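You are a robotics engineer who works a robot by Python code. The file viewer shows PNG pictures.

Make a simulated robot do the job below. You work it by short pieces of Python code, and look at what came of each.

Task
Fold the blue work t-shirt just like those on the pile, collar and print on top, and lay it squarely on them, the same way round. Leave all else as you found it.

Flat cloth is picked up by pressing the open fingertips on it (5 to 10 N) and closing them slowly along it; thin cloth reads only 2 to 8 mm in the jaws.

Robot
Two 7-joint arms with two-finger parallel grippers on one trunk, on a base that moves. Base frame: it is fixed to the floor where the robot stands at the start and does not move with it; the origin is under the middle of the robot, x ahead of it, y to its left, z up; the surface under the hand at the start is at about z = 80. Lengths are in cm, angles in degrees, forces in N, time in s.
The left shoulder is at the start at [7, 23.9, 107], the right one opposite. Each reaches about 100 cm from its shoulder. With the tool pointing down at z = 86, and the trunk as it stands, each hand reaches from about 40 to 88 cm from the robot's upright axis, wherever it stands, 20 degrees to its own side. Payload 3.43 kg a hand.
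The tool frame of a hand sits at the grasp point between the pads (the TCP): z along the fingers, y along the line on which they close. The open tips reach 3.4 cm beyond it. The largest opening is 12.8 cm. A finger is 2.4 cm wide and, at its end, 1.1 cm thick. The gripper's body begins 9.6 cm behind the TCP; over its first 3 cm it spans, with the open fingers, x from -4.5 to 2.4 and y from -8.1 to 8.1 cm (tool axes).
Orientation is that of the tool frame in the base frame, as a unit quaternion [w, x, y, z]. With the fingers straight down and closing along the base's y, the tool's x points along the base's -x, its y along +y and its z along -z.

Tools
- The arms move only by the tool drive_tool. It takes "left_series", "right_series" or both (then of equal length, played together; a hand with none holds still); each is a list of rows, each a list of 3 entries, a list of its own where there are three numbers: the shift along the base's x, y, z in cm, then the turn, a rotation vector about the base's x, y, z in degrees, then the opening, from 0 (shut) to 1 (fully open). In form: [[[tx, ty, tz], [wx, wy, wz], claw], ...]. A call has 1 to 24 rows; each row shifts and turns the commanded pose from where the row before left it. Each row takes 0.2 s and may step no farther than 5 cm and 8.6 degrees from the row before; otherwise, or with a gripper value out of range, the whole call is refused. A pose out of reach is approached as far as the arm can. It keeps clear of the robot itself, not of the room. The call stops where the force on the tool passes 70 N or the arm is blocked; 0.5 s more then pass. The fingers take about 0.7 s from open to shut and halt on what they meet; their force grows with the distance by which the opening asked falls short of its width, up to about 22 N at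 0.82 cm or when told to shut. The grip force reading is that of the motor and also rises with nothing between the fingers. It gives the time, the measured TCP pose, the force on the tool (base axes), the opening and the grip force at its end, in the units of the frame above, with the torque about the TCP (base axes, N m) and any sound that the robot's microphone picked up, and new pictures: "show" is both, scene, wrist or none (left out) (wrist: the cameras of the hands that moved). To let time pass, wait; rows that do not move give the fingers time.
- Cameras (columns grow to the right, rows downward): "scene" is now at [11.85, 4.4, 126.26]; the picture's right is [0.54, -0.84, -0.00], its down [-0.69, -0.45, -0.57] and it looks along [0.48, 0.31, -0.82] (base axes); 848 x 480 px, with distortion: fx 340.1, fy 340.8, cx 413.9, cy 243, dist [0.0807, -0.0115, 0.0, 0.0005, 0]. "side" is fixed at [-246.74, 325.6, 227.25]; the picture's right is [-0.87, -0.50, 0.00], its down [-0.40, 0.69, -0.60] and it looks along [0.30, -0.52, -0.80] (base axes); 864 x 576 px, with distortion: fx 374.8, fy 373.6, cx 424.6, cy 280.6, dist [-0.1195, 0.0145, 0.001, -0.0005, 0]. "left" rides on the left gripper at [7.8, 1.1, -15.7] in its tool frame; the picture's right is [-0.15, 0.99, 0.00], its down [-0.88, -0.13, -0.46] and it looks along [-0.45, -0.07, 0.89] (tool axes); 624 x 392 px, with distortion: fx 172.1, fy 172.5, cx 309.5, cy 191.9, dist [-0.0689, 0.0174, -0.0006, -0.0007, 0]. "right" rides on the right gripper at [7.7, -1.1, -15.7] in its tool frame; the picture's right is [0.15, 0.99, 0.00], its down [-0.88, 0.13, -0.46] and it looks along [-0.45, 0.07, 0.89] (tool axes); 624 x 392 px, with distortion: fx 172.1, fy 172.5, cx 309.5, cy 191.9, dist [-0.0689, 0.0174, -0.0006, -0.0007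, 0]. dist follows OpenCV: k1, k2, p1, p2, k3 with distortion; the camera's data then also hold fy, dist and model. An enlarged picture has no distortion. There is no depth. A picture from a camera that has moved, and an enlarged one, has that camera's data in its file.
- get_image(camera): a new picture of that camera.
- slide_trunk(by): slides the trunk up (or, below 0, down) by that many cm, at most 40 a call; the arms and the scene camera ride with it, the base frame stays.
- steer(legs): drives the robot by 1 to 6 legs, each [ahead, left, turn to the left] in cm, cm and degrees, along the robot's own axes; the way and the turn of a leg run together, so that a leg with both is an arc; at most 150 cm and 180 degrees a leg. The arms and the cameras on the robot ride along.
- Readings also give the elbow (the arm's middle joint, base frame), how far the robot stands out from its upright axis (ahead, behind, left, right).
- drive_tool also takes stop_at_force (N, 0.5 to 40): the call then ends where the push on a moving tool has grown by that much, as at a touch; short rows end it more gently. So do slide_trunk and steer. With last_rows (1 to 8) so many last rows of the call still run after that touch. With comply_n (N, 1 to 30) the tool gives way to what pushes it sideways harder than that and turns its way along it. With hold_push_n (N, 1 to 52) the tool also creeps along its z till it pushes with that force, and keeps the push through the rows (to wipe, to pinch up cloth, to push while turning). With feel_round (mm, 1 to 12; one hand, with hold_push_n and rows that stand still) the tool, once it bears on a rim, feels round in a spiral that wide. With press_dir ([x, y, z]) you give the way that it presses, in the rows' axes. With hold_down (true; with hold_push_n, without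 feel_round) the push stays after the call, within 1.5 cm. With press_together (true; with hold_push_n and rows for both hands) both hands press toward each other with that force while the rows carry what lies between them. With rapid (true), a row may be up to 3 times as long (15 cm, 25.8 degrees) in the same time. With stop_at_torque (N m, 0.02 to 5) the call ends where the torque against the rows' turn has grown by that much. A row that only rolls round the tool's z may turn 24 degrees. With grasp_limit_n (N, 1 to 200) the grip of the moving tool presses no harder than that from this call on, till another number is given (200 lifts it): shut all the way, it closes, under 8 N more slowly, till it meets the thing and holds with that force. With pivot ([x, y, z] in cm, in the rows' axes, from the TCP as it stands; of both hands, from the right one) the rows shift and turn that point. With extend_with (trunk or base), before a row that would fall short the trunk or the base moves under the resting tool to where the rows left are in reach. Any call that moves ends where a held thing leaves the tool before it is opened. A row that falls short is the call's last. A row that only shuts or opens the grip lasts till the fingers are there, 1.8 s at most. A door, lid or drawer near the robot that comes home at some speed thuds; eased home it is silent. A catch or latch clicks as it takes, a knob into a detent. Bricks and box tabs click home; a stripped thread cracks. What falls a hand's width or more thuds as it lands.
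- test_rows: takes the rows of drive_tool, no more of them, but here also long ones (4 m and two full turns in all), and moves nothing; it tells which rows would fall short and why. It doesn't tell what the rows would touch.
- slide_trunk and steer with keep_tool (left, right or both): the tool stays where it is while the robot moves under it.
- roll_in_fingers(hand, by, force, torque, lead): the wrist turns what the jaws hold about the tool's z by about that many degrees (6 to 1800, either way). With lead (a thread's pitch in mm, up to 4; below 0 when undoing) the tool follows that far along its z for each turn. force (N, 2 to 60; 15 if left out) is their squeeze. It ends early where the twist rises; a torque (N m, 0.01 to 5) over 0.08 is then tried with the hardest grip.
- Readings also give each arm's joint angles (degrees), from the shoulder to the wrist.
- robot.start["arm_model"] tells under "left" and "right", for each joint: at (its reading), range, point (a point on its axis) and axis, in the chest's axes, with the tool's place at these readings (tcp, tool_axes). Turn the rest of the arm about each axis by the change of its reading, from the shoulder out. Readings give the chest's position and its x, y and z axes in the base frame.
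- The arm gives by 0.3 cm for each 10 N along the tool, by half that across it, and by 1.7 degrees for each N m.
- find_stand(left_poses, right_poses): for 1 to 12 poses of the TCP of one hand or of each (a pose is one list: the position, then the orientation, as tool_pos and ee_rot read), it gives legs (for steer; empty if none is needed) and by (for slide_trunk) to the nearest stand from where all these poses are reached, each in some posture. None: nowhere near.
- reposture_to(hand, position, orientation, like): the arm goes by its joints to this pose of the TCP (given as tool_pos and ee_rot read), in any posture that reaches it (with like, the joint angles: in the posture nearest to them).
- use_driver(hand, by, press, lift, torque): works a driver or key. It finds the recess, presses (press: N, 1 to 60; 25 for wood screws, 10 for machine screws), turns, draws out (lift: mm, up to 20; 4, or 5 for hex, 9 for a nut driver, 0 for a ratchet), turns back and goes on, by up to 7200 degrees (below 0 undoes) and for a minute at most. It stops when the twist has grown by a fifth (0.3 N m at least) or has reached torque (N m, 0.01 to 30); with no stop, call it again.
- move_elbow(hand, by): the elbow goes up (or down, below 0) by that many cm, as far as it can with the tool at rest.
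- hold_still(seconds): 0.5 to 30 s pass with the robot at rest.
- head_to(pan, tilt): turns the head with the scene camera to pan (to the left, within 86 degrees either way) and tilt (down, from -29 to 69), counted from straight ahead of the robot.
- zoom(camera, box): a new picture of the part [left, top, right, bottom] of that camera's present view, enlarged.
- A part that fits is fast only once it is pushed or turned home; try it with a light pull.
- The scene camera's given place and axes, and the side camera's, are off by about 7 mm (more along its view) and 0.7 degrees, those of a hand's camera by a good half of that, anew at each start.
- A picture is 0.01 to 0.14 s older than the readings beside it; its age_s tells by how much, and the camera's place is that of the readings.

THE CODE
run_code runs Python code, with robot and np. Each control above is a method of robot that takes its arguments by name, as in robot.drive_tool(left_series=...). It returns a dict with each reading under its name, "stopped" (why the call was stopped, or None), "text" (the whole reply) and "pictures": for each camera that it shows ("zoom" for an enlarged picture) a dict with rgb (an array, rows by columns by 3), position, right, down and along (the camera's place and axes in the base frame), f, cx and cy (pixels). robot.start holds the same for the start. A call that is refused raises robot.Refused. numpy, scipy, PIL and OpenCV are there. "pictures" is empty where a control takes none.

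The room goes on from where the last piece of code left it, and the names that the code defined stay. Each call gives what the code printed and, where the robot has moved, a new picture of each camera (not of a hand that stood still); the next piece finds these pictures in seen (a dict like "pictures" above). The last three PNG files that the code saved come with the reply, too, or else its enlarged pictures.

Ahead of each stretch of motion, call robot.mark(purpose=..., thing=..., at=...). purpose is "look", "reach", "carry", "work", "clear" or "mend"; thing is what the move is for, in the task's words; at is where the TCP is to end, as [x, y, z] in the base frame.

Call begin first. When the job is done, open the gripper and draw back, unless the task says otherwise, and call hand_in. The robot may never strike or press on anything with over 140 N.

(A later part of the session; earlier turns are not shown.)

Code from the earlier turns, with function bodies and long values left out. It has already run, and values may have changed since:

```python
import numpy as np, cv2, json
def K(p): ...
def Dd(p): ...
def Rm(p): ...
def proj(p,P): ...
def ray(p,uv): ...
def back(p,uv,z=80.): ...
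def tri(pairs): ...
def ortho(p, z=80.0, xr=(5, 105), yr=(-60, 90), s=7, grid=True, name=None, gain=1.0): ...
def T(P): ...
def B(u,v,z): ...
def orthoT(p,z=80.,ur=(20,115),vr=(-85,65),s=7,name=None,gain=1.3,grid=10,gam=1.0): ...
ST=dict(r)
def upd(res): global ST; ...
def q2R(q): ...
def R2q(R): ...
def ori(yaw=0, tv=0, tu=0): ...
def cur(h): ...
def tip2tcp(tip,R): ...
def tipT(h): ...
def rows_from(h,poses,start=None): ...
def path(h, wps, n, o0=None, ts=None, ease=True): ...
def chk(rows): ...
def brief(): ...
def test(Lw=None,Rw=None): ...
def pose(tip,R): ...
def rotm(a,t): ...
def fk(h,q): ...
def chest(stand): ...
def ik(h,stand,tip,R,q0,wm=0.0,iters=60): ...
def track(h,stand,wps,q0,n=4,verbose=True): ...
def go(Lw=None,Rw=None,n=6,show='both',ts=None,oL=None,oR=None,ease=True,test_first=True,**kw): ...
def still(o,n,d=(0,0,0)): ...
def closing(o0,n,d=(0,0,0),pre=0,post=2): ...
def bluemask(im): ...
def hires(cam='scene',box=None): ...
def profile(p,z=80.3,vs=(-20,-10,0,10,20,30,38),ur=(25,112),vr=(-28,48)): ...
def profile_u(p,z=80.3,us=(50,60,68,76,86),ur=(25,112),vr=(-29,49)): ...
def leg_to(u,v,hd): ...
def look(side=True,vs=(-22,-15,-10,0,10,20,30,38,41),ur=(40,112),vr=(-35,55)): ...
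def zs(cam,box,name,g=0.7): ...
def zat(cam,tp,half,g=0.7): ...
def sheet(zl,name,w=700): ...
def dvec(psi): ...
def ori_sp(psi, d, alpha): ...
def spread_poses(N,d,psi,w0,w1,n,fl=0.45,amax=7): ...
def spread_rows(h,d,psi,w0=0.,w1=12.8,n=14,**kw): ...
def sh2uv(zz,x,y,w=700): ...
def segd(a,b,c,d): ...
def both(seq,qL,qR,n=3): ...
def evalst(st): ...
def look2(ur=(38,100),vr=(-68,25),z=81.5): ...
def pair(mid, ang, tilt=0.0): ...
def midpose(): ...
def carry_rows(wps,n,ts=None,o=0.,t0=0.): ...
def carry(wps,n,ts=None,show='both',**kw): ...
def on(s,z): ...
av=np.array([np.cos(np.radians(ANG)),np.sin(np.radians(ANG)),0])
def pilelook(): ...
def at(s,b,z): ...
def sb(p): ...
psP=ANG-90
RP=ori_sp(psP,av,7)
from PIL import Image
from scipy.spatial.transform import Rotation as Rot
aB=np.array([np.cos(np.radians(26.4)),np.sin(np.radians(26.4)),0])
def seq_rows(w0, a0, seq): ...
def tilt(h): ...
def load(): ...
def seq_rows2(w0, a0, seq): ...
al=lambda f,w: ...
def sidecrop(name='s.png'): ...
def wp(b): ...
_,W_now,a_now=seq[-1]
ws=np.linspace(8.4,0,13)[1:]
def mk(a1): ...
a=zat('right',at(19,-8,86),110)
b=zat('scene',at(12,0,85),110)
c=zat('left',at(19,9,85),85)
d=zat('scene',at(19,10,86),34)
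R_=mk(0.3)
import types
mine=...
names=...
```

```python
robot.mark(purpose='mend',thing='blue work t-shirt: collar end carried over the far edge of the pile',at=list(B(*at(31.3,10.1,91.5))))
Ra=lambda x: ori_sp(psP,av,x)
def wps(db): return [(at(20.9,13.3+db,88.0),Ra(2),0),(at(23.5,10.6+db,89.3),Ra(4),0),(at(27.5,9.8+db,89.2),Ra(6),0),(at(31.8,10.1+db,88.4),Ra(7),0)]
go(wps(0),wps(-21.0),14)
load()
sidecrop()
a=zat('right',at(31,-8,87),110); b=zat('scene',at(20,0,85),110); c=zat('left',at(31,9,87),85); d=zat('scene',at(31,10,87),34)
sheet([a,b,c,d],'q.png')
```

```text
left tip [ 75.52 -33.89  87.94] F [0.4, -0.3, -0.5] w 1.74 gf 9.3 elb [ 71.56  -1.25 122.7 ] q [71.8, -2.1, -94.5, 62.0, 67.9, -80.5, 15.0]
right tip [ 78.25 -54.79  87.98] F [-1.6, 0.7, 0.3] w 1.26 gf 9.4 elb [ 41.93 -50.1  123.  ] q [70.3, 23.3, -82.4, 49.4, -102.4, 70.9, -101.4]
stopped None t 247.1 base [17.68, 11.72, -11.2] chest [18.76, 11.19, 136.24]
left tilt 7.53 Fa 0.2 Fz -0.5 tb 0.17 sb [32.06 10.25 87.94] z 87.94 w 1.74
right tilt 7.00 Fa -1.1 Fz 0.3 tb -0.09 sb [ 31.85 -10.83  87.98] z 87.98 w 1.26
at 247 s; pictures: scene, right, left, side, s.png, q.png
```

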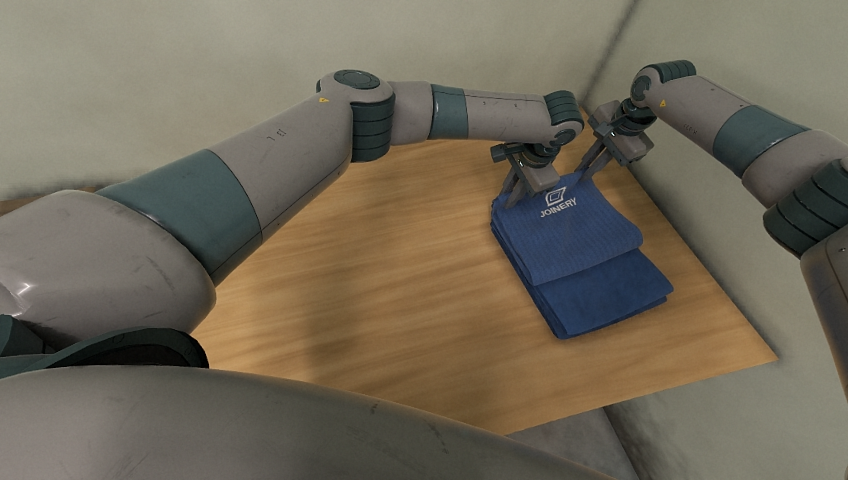

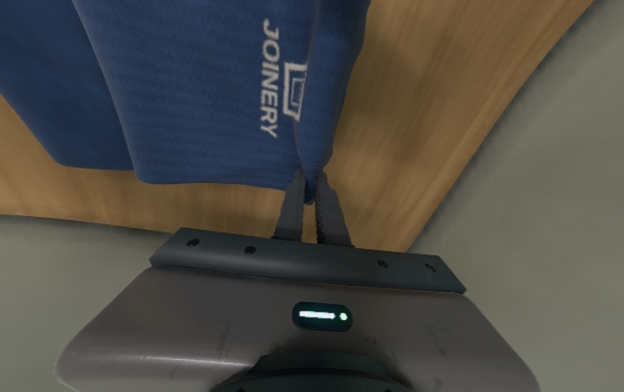

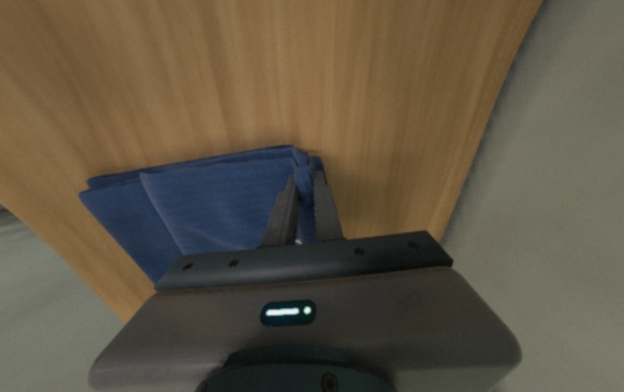

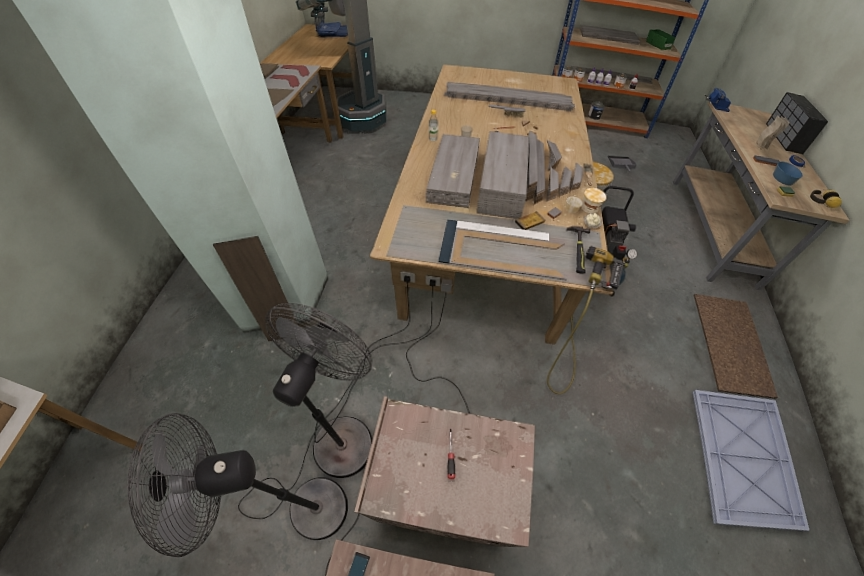

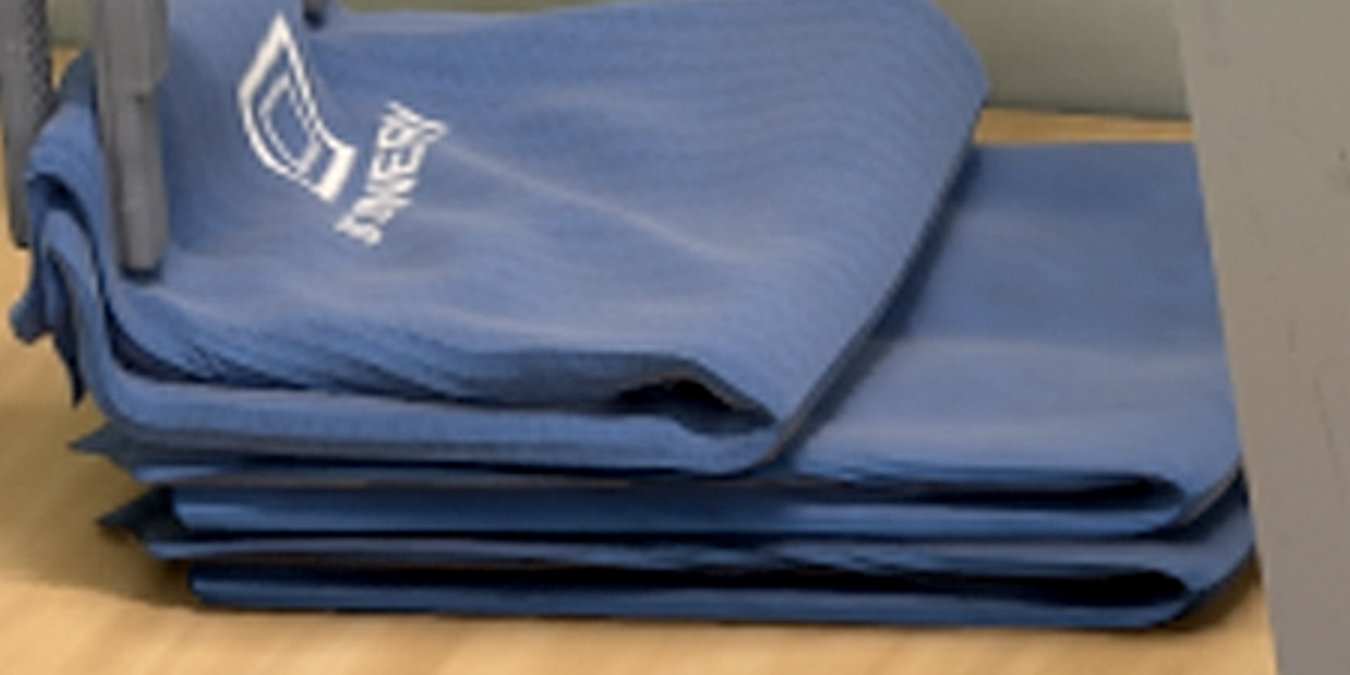

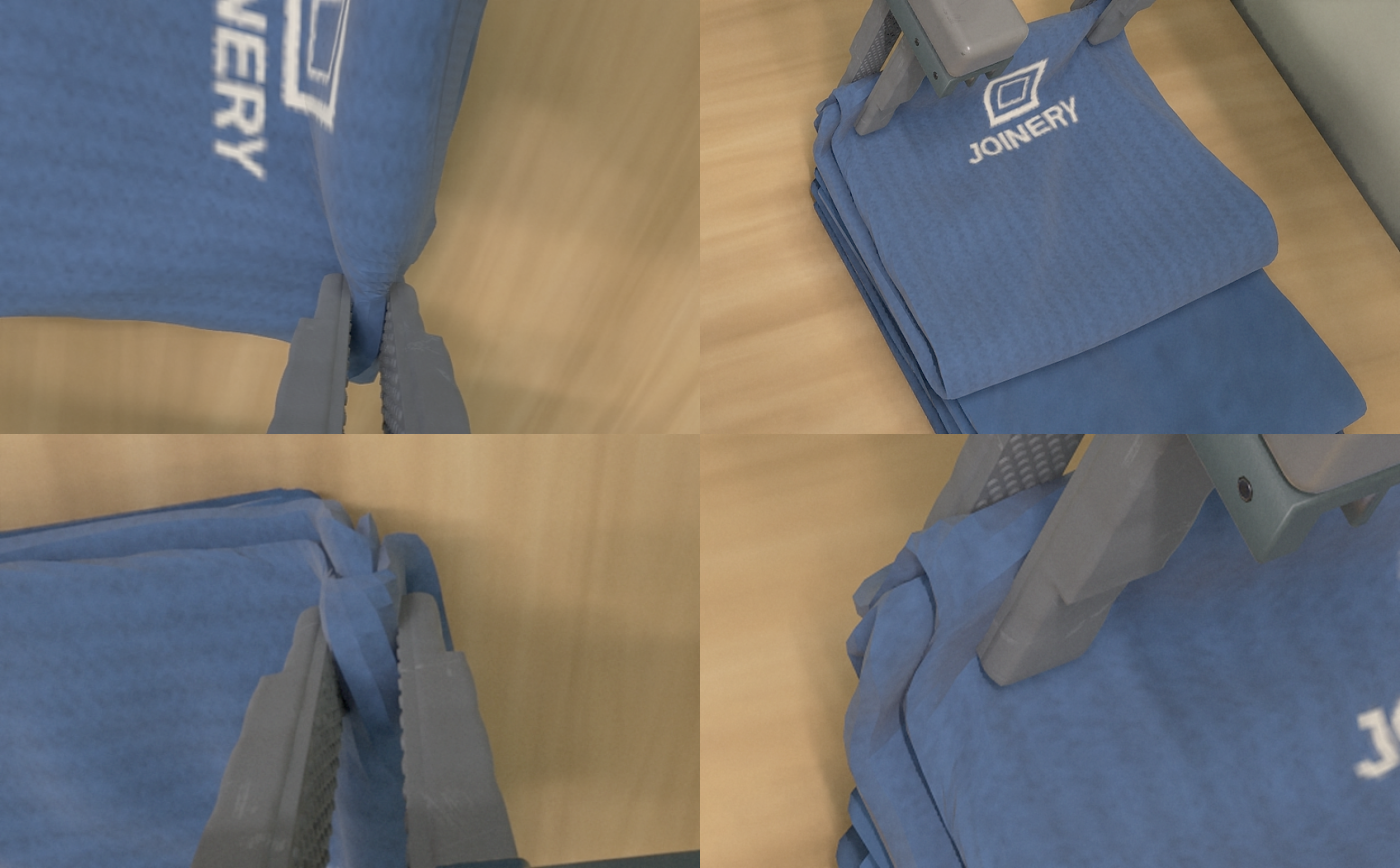

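```python
look2(ur=(36,88),vr=(-68,-22),z=84.0)
```

```text
at 247 s; pictures: t0.png, t1.png
```

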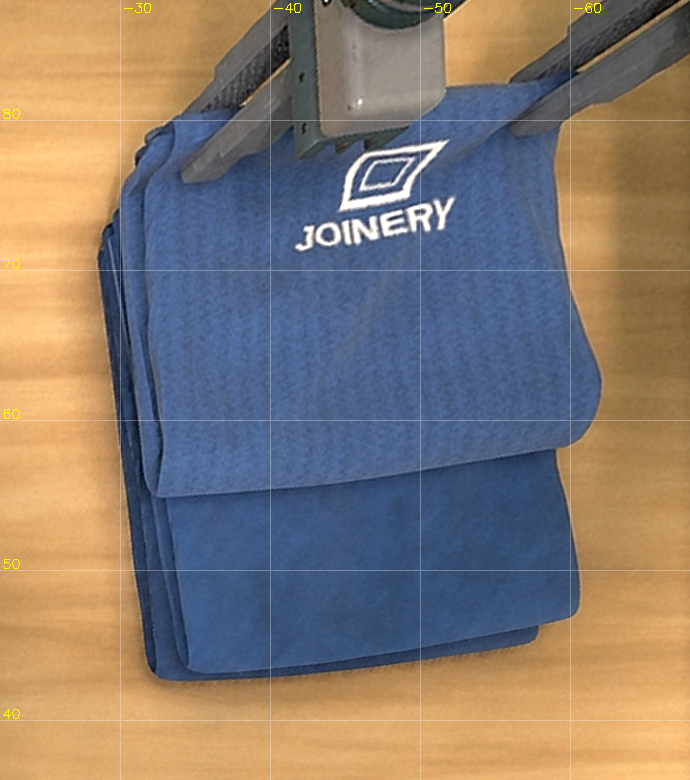

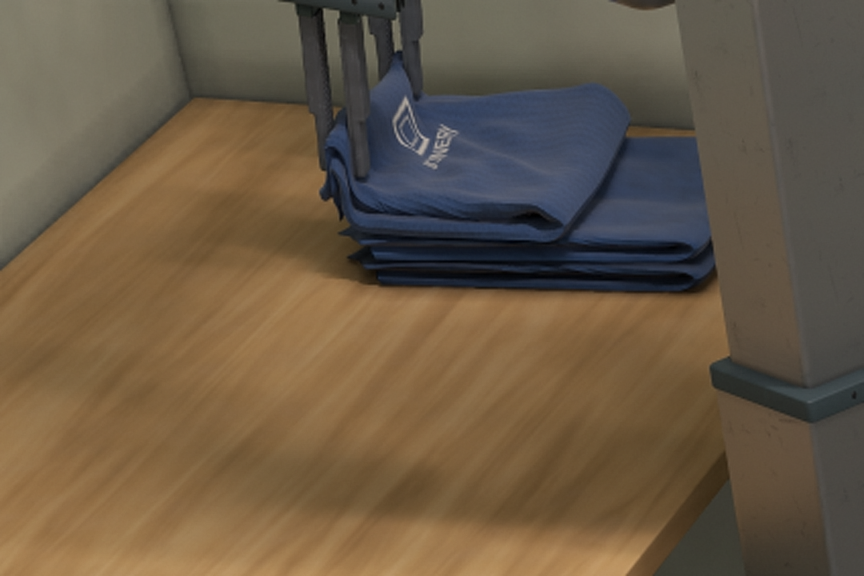

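```python
robot.mark(purpose='mend',thing='blue work t-shirt: set down and drawn back flat onto the pile',at=list(B(*at(24,10.0,88.2))))
def wps(db): return [(at(31.7,10.15+db,86.9),Ra(5),0),(at(30.0,10.05+db,85.6),Ra(1),0),(at(29.5,10.0+db,85.2),Ra(-0.5),0)]
go(wps(0),wps(-21.0),7)
upd(robot.drive_tool(left_series=still(0,4),right_series=still(0,4),hold_push_n=8))
load()
def sidecrop(name='s.png'):
    acc=[robot.zoom(camera='side',box=[324,26,340,37])['pictures']['zoom']['rgb'].astype(float) for i in range(3)]
    m=np.mean(acc,0); crop=m[150:385,180:650]
    crop=np.clip((crop/255)**0.7*255*1.5-40,0,255).astype(np.uint8)
    Image.fromarray(crop).resize((1410,705),Image.BICUBIC).save(name)
def quad(s):
    sheet([zat('right',at(s,-8,85),110),zat('scene',at(17,0,85),110),zat('left',at(s,9,85),85),zat('scene',at(s,10,85),34)],'q.png')
sidecrop(); quad(30)
```

```text
left tip [ 73.38 -34.45  85.75] F [5.4, 2.1, 10.2] w 1.81 gf 11.9 elb [ 70.68  -1.38 120.8 ] q [68.7, -2.8, -91.5, 57.5, 71.6, -78.2, 9.8]
right tip [ 76.4  -55.    85.67] F [3.8, 2.9, 9.7] w 1.33 gf 12.1 elb [ 44.11 -47.66 122.3 ] q [69.9, 19.0, -84.2, 40.6, -101.9, 74.6, -105.2]
stopped None t 249.1 base [17.69, 11.73, -11.2] chest [18.64, 11.38, 136.26]
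left tilt 0.22 Fa 5.5 Fz 8.4 tb -0.10 sb [29.76  9.98 85.8 ] z 85.80 w 1.81
right tilt 0.26 Fa 4.1 Fz 7.9 tb -0.12 sb [ 29.95 -10.8   85.72] z 85.72 w 1.33
at 250 s; pictures: scene, right, left, side, s.png, q.png
```

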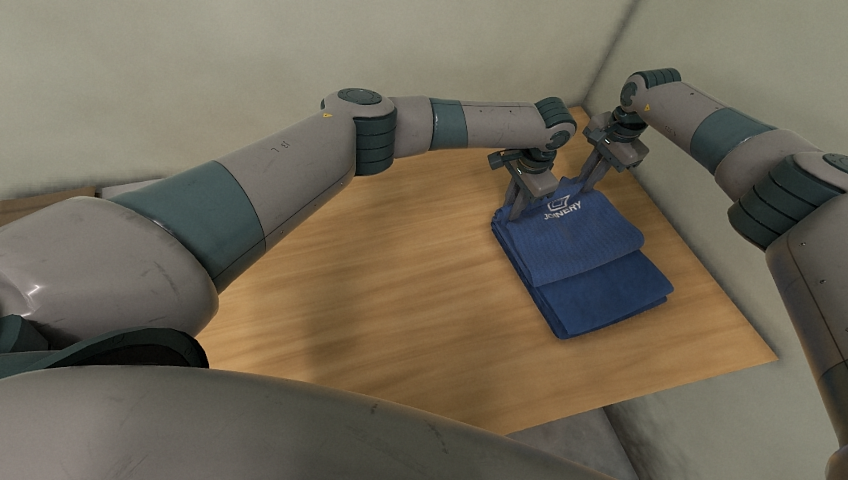

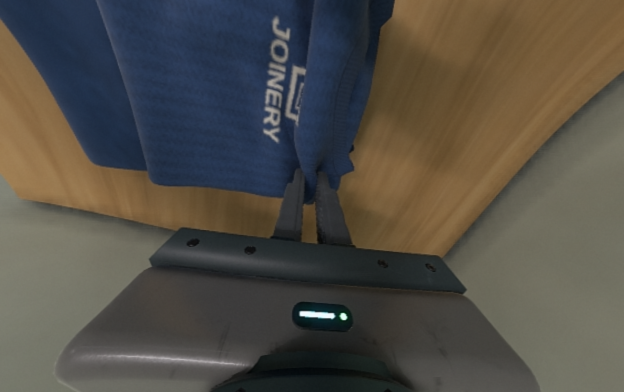

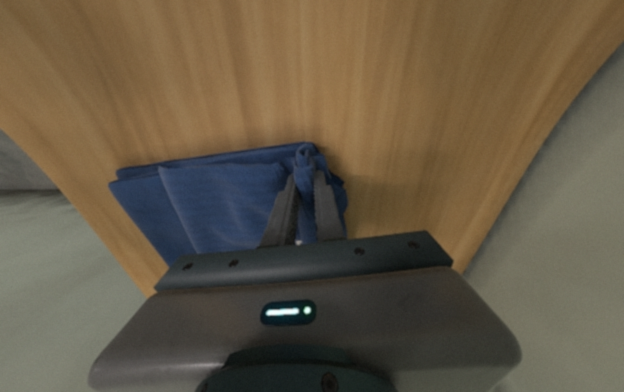

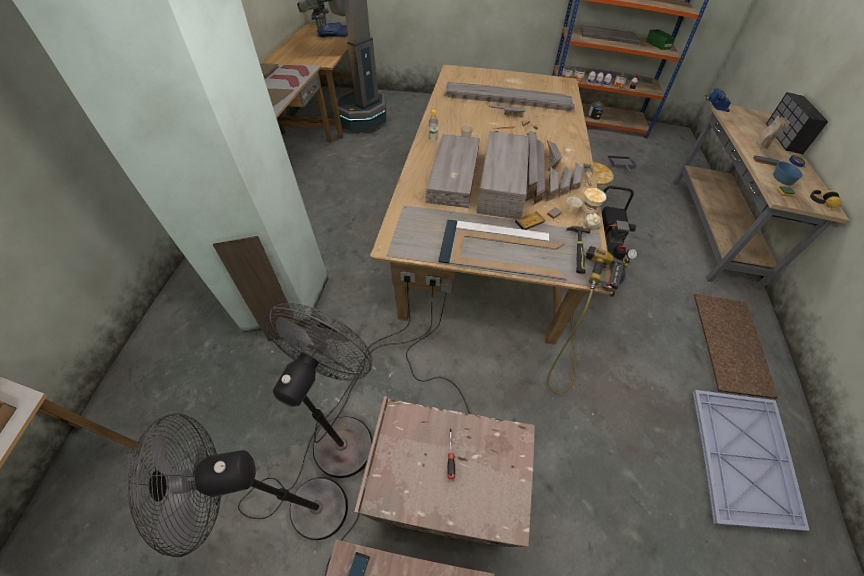

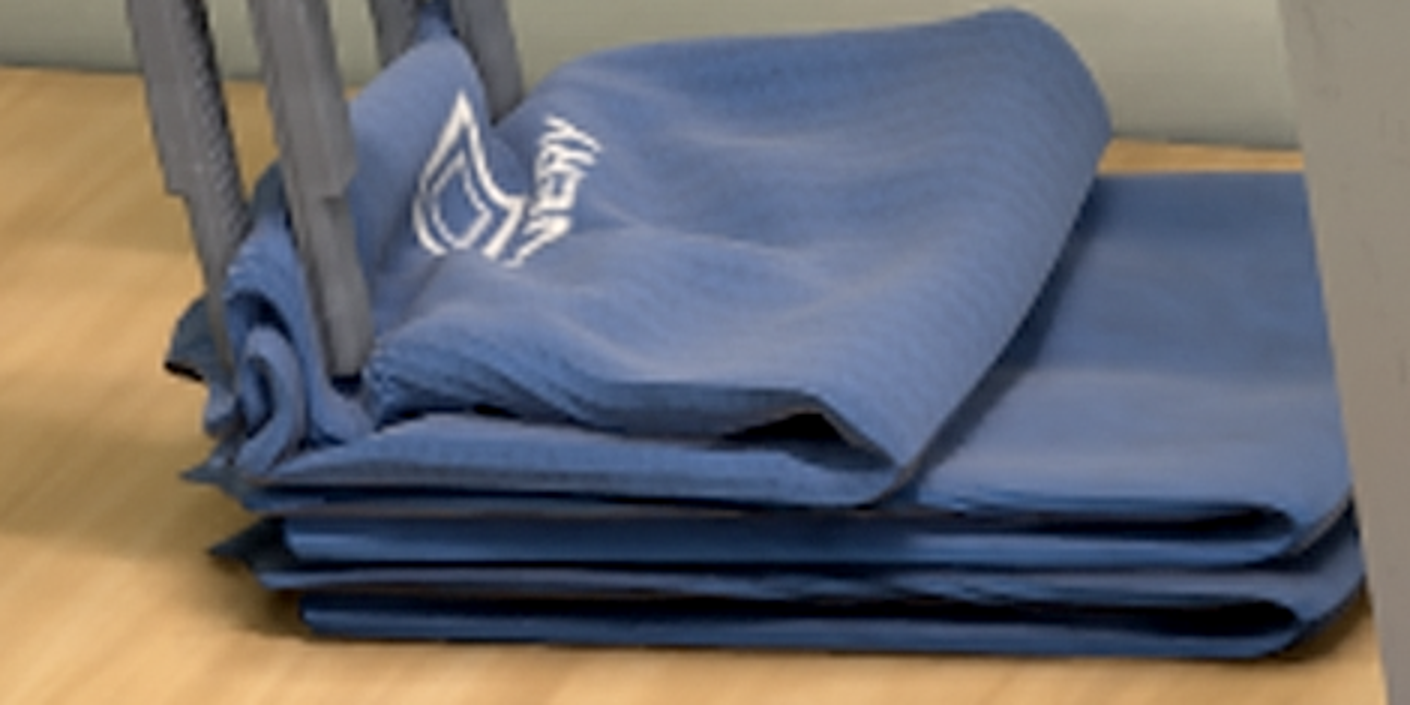

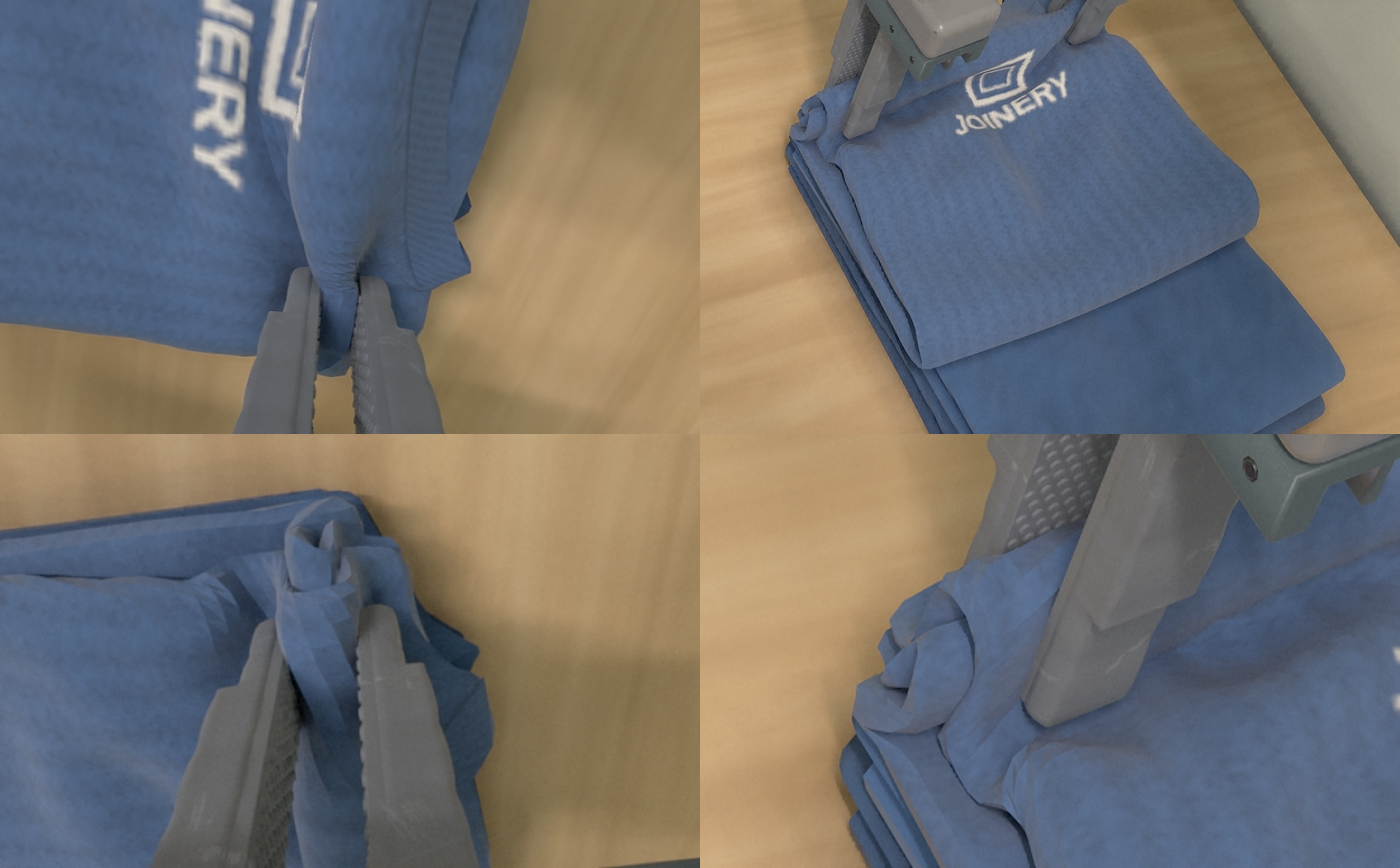

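```python
robot.mark(purpose='mend',thing='blue work t-shirt: collar end let go over the far edge of the pile',at=list(B(*at(35,10.0,89))))
def wps(db): return [(at(31.2,10.0+db,86.7),Ra(4),0),(at(33.5,10.0+db,86.5),Ra(9),0),(at(35.3,10.0+db,85.6),Ra(13),0)]
go(wps(0),wps(-20.85),8)
load()
sidecrop(); quad(33)
```

```text
left tip [ 78.43 -33.73  85.41] F [-1.3, -0.9, 4.0] w 1.74 gf 9.9 elb [ 70.68  -1.7  121.4 ] q [70.0, -3.1, -96.0, 57.2, 63.0, -77.6, 13.3]
right tip [ 81.26 -54.59  85.5 ] F [-2.1, -0.3, 6.4] w 1.22 gf 10.1 elb [ 43.54 -47.79 121.4 ] q [68.2, 19.4, -80.9, 41.2, -101.7, 63.8, -106.3]
stopped None t 252.4 base [17.68, 11.72, -11.2] chest [18.58, 11.21, 136.25]
left tilt 12.07 Fa -1.6 Fz 4.0 tb 0.17 sb [34.96 10.   85.41] z 85.41 w 1.74
right tilt 12.13 Fa -2.0 Fz 6.4 tb 0.16 sb [ 34.86 -11.05  85.5 ] z 85.50 w 1.22
at 253 s; pictures: scene, right, left, side, s.png, q.png
```

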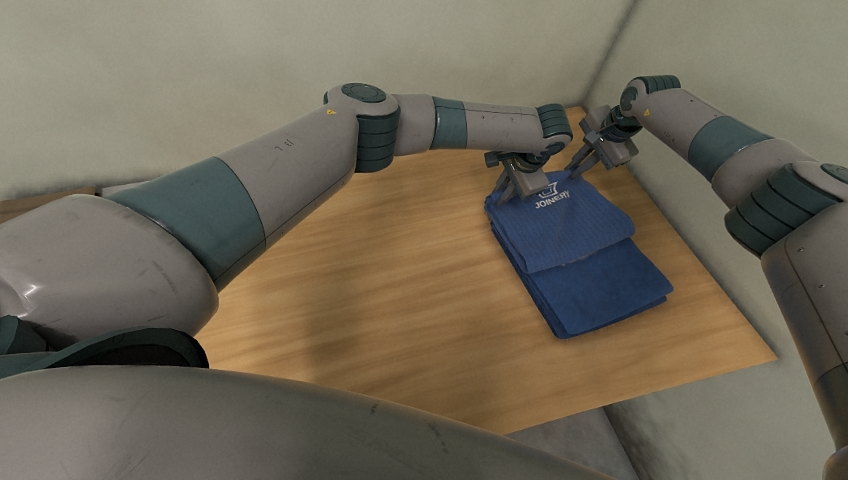

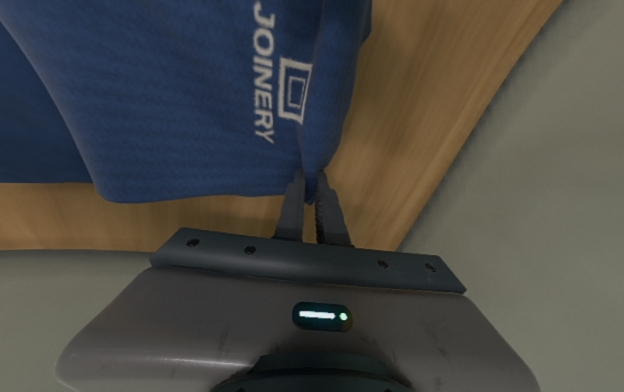

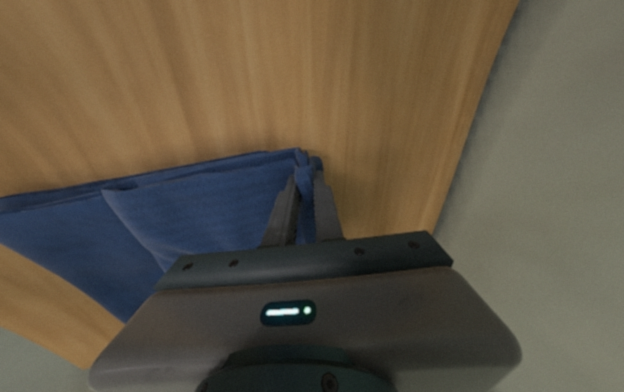

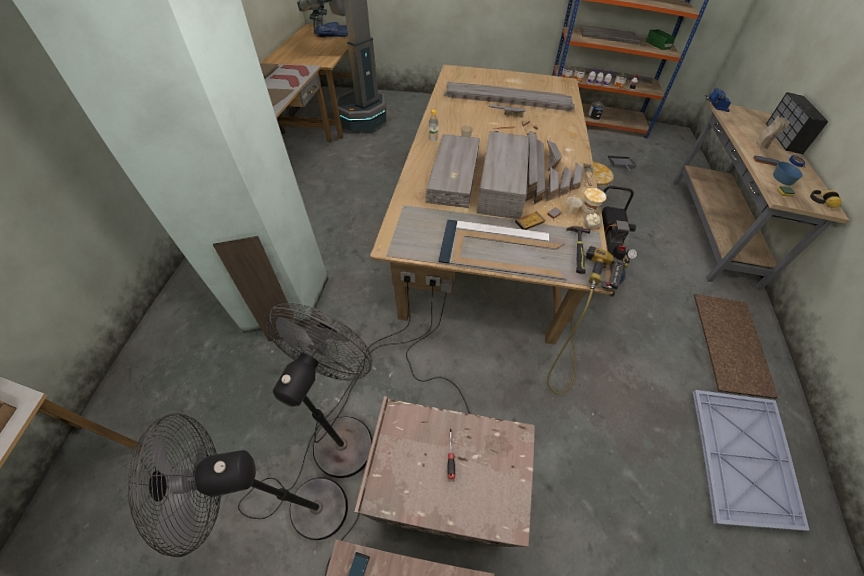

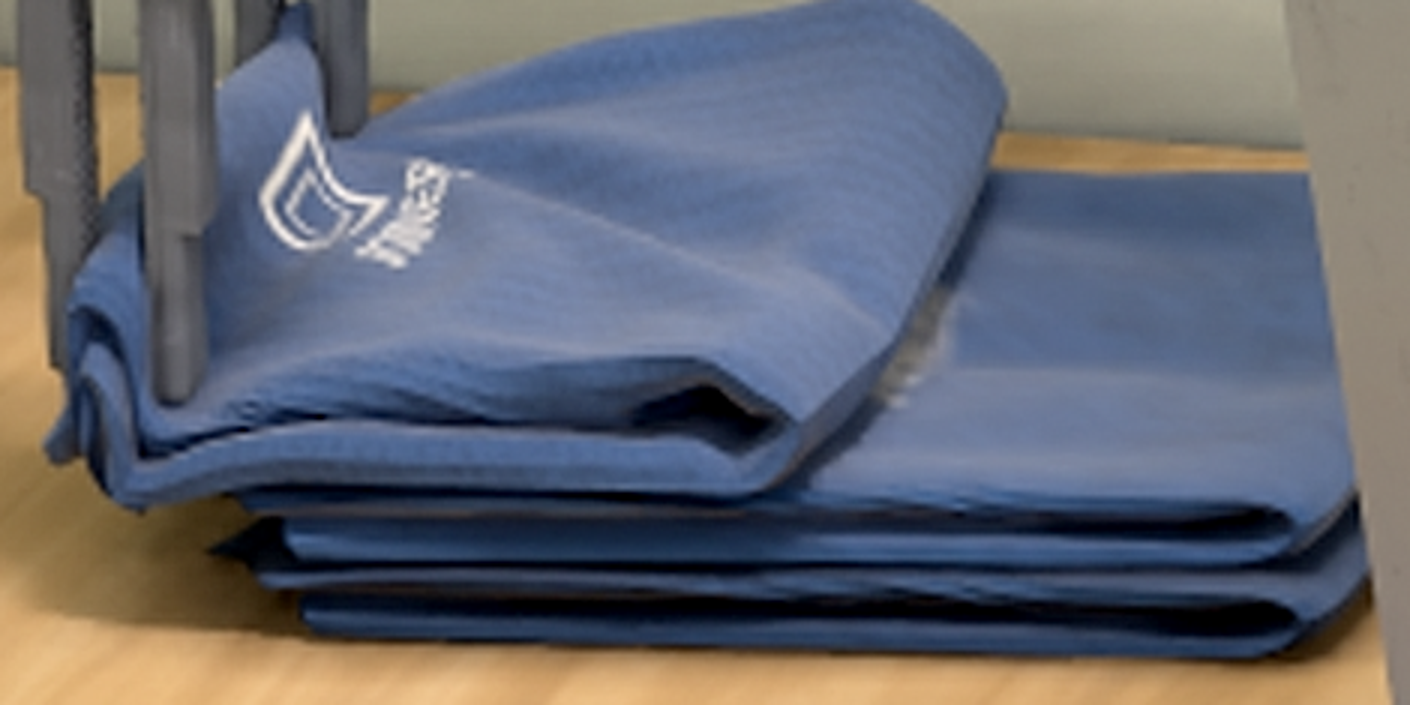

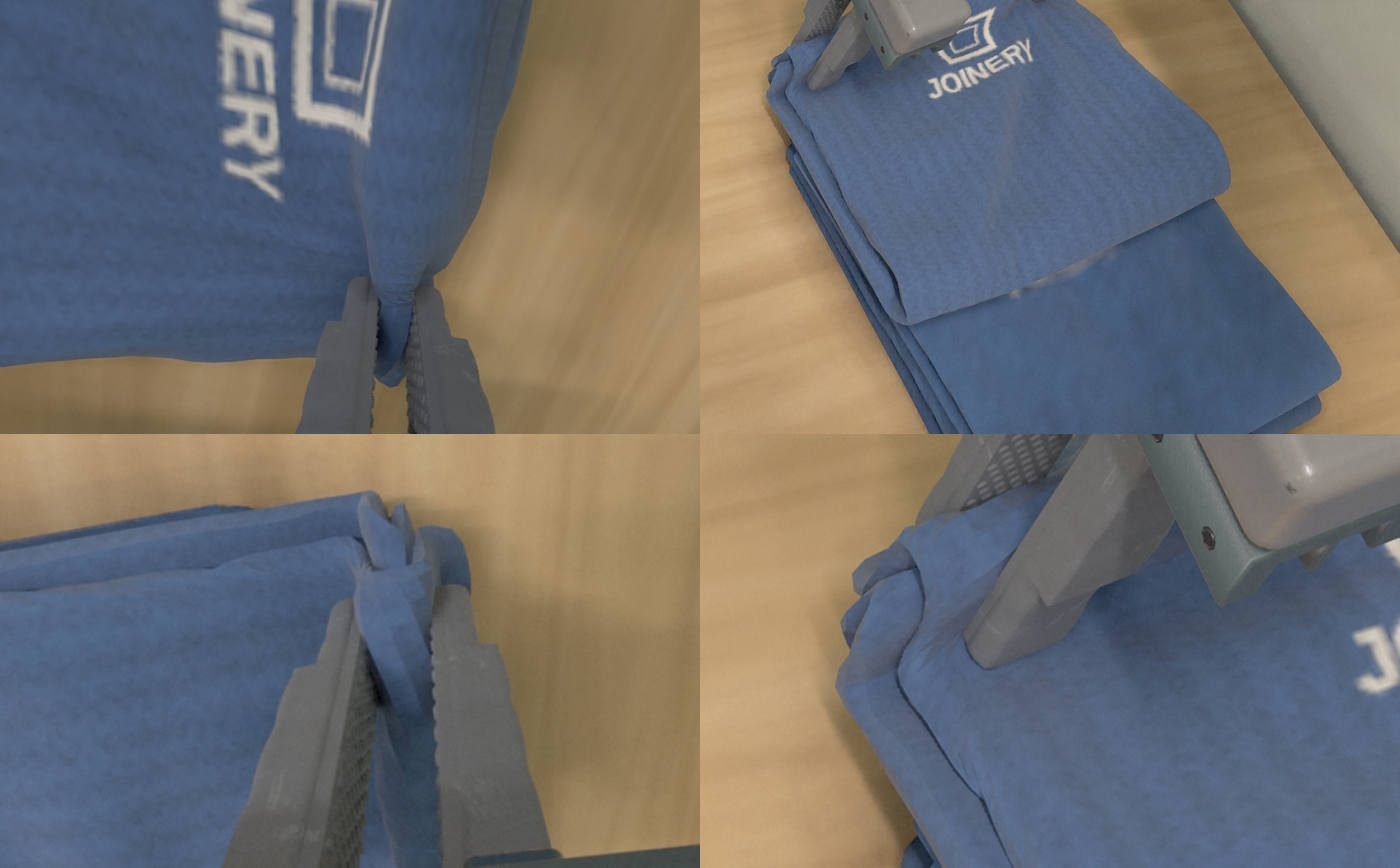

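```python
def wps(db): return [(at(35.4,10.0+db,87.2),Ra(13),0),(at(36.8,10.0+db,87.4),Ra(15),0)]
go(wps(0),wps(-20.9),5)
sidecrop('s0.png')
rows=[[[float(x) for x in 0.2*aB],[0,0,0],w/12.8] for w in (2.6,3.6,4.6,5.6)]
print(robot.test_rows(left_series=rows,right_series=rows)['text'][:200])
upd(robot.drive_tool(left_series=rows+still(5.6,1),right_series=rows+still(5.6,1),grasp_limit_n=200))
load()
def sidecrop(name='s.png',x0=180):
    acc=[robot.zoom(camera='side',box=[324,26,340,37])['pictures']['zoom']['rgb'].astype(float) for i in range(3)]
    m=np.mean(acc,0); crop=m[150:385,x0:x0+470]
    crop=np.clip((crop/255)**0.7*255*1.5-40,0,255).astype(np.uint8)
    Image.fromarray(crop).resize((1410,705),Image.BICUBIC).save(name)
sidecrop(x0=100); quad(36)
```

```text
left tip [ 80.31 -33.42  87.15] F [0.2, -0.2, -1.3] w 1.7 gf 9.6 elb [ 71.28  -1.47 122.5 ] q [71.6, -2.6, -96.3, 58.4, 61.5, -79.3, 14.0]
right tip [ 83.21 -54.1   87.16] F [-1.0, 0.8, -0.5] w 1.18 gf 10.2 elb [ 43.86 -47.79 122.  ] q [69.1, 19.2, -80.0, 41.8, -101.2, 62.7, -106.1]
stopped None t 255.0 base [17.68, 11.72, -11.2] chest [18.77, 11.19, 136.24]
every row is in reach
left tilt 15.04 Fa 0.0 Fz -0.7 tb -0.02 sb [37.75 10.05 87.16] z 87.16 w 5.59
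right tilt 15.31 Fa -0.8 Fz -1.2 tb -0.20 sb [ 37.69 -10.82  87.1 ] z 87.10 w 5.59
at 256 s; pictures: scene, right, left, side, s0.png, s.png, q.png
```

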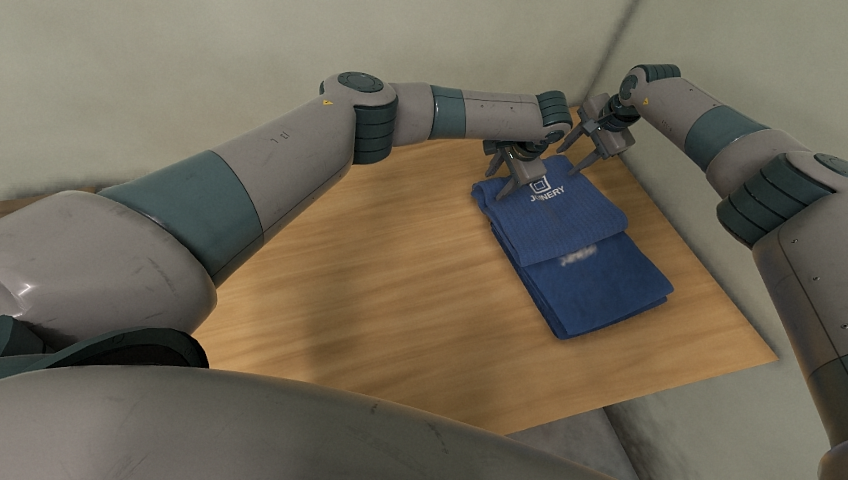

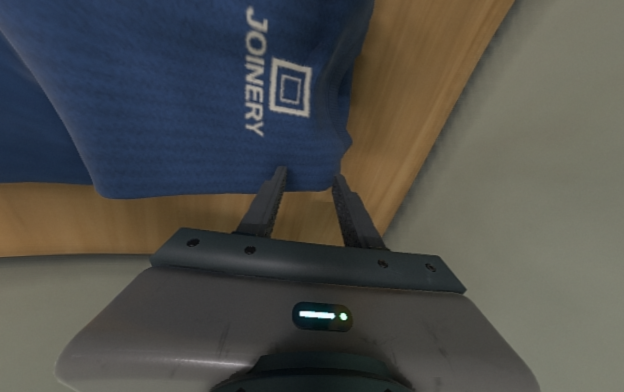

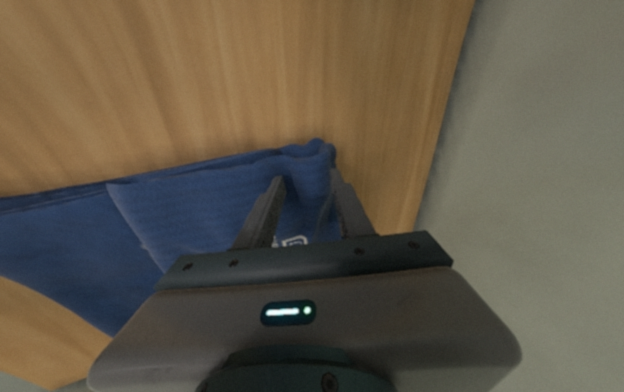

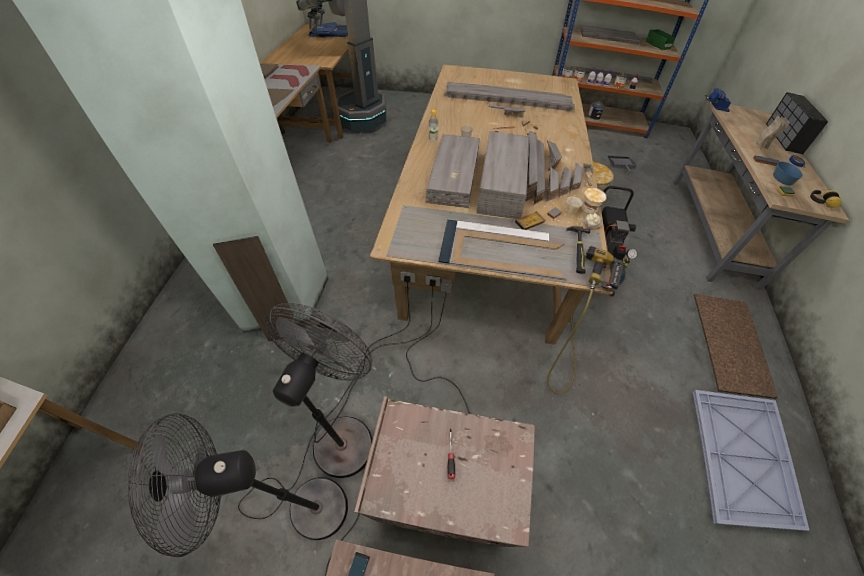

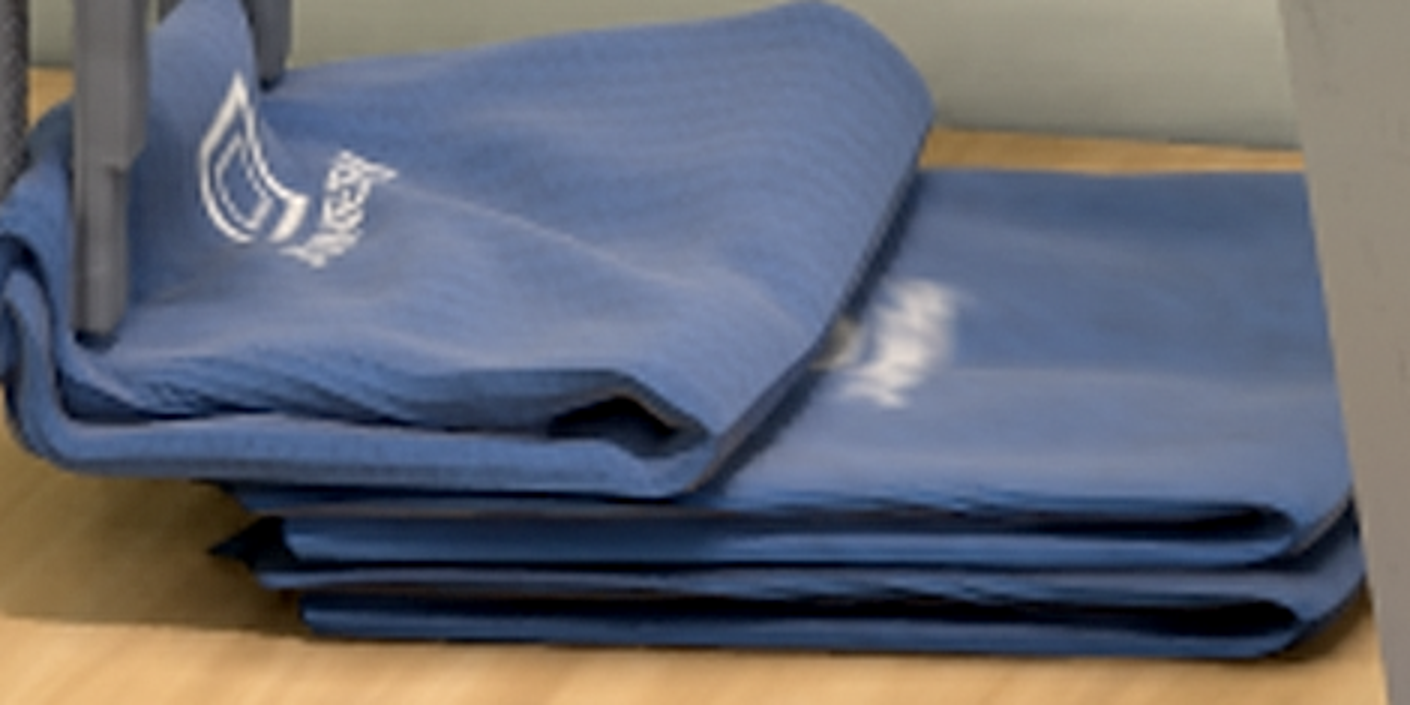

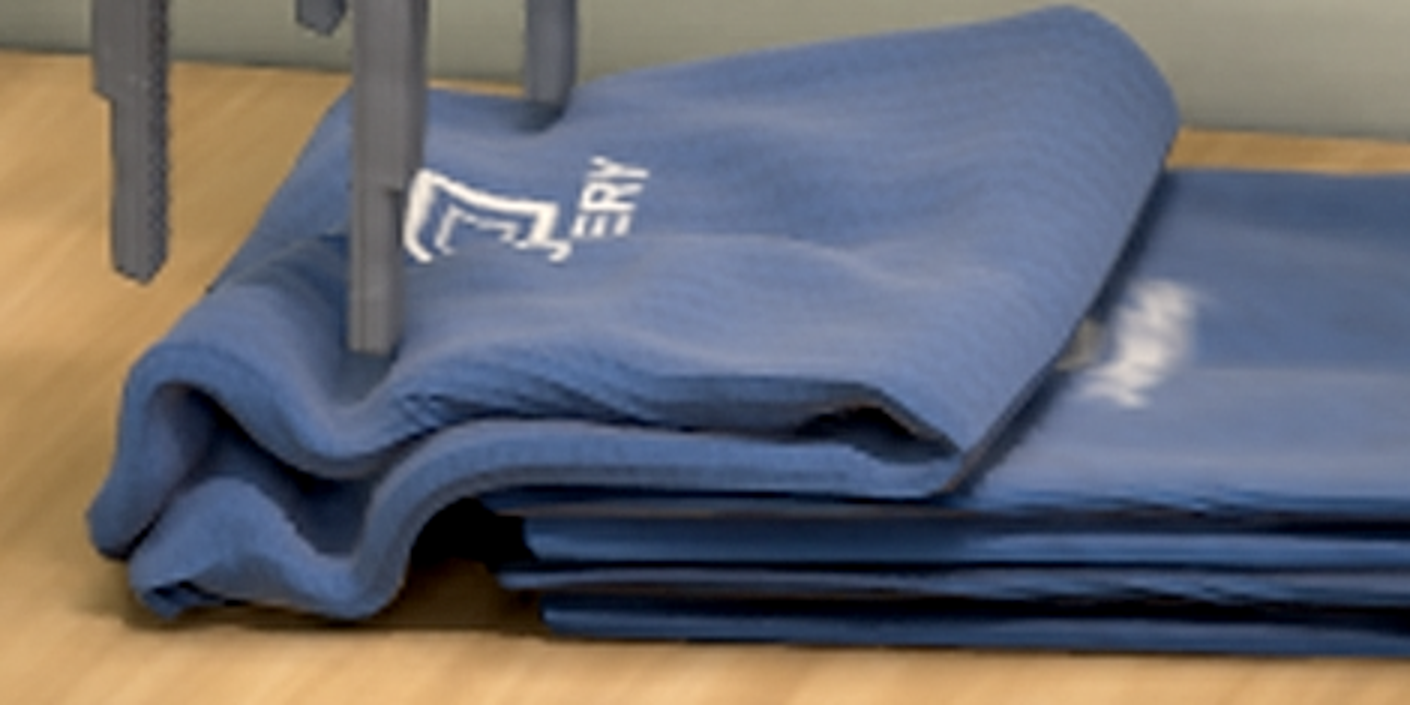

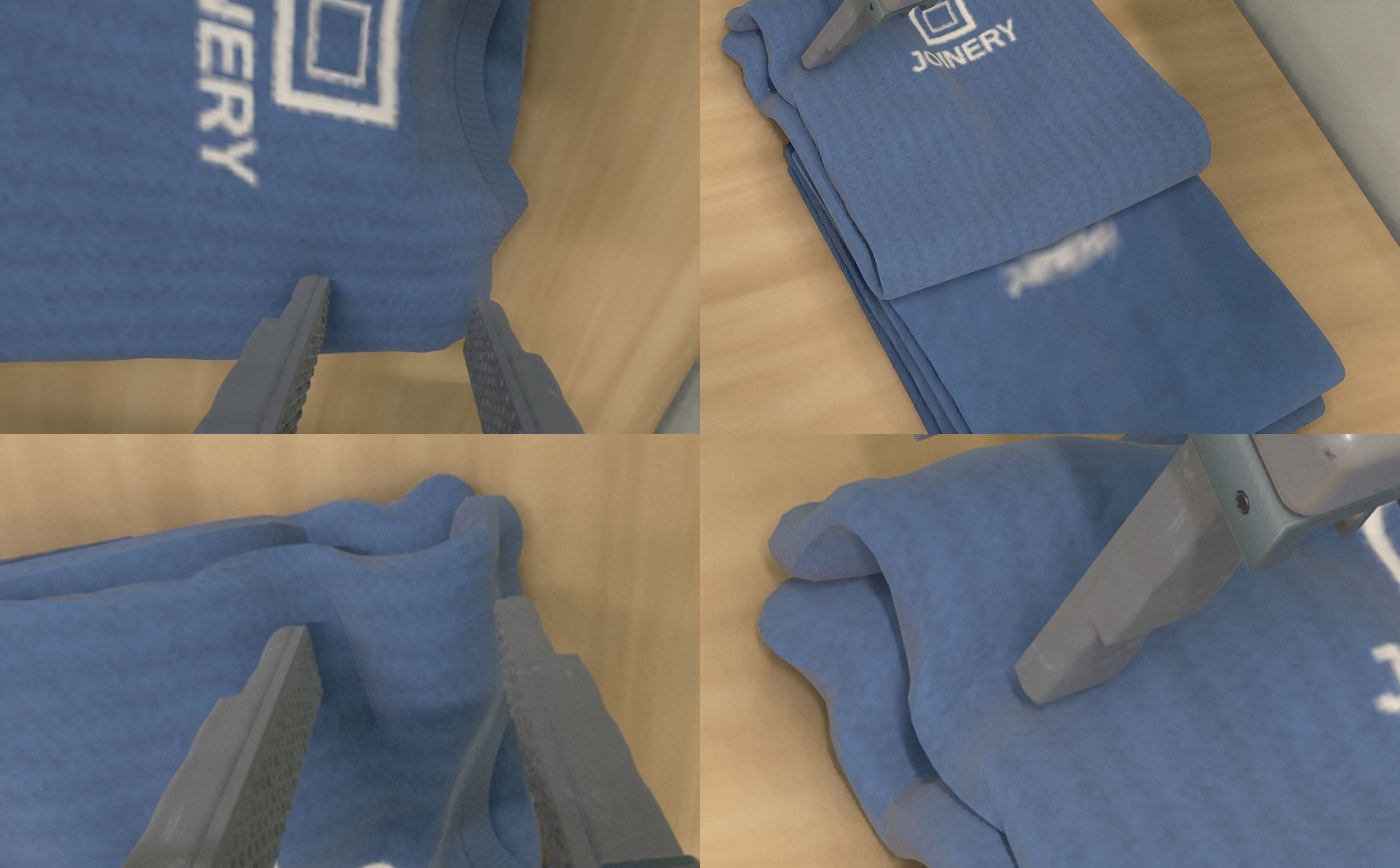

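```python
robot.mark(purpose='mend',thing='blue work t-shirt: drawn back flat and square onto the pile',at=list(B(*at(13.5,10.0,88.2))))
def wps(b): return [(at(36.0,b,89.2),Ra(10),4.5),(at(32.0,b,89.2),Ra(3),1.2),(at(31.0,b,87.8),Ra(0),0),(at(31.0,b,85.4),Ra(0),0)]
go(wps(10.4),wps(-10.3),10)
upd(robot.drive_tool(left_series=still(0,4),right_series=still(0,4),hold_push_n=6))
load()
look2(ur=(36,92),vr=(-68,-22),z=84.0)
sidecrop(x0=100)
```

```text
left tip [ 74.39 -33.9   85.49] F [0.4, 0.3, 0.4] w 0.0 gf 17.2 elb [ 71.15  -0.59 120.4 ] q [68.5, -1.5, -90.6, 57.8, 71.4, -78.3, 8.6]
right tip [ 77.32 -54.41  85.46] F [0.5, 0.3, 1.3] w 0.0 gf 17.5 elb [ 45.34 -46.49 122.3 ] q [70.4, 16.7, -84.6, 37.4, -101.3, 74.8, -105.7]
stopped None t 259.0 base [17.68, 11.72, -11.2] chest [18.76, 11.21, 136.1]
left tilt 0.02 Fa 1.0 Fz 5.5 tb 0.20 sb [30.93 10.39 84.95] z 84.95 w 0.0
right tilt -0.06 Fa 0.7 Fz 1.6 tb 0.06 sb [ 30.91 -10.32  85.12] z 85.12 w 0.0
at 260 s; pictures: scene, right, left, side, t0.png, t1.png, s.png
```

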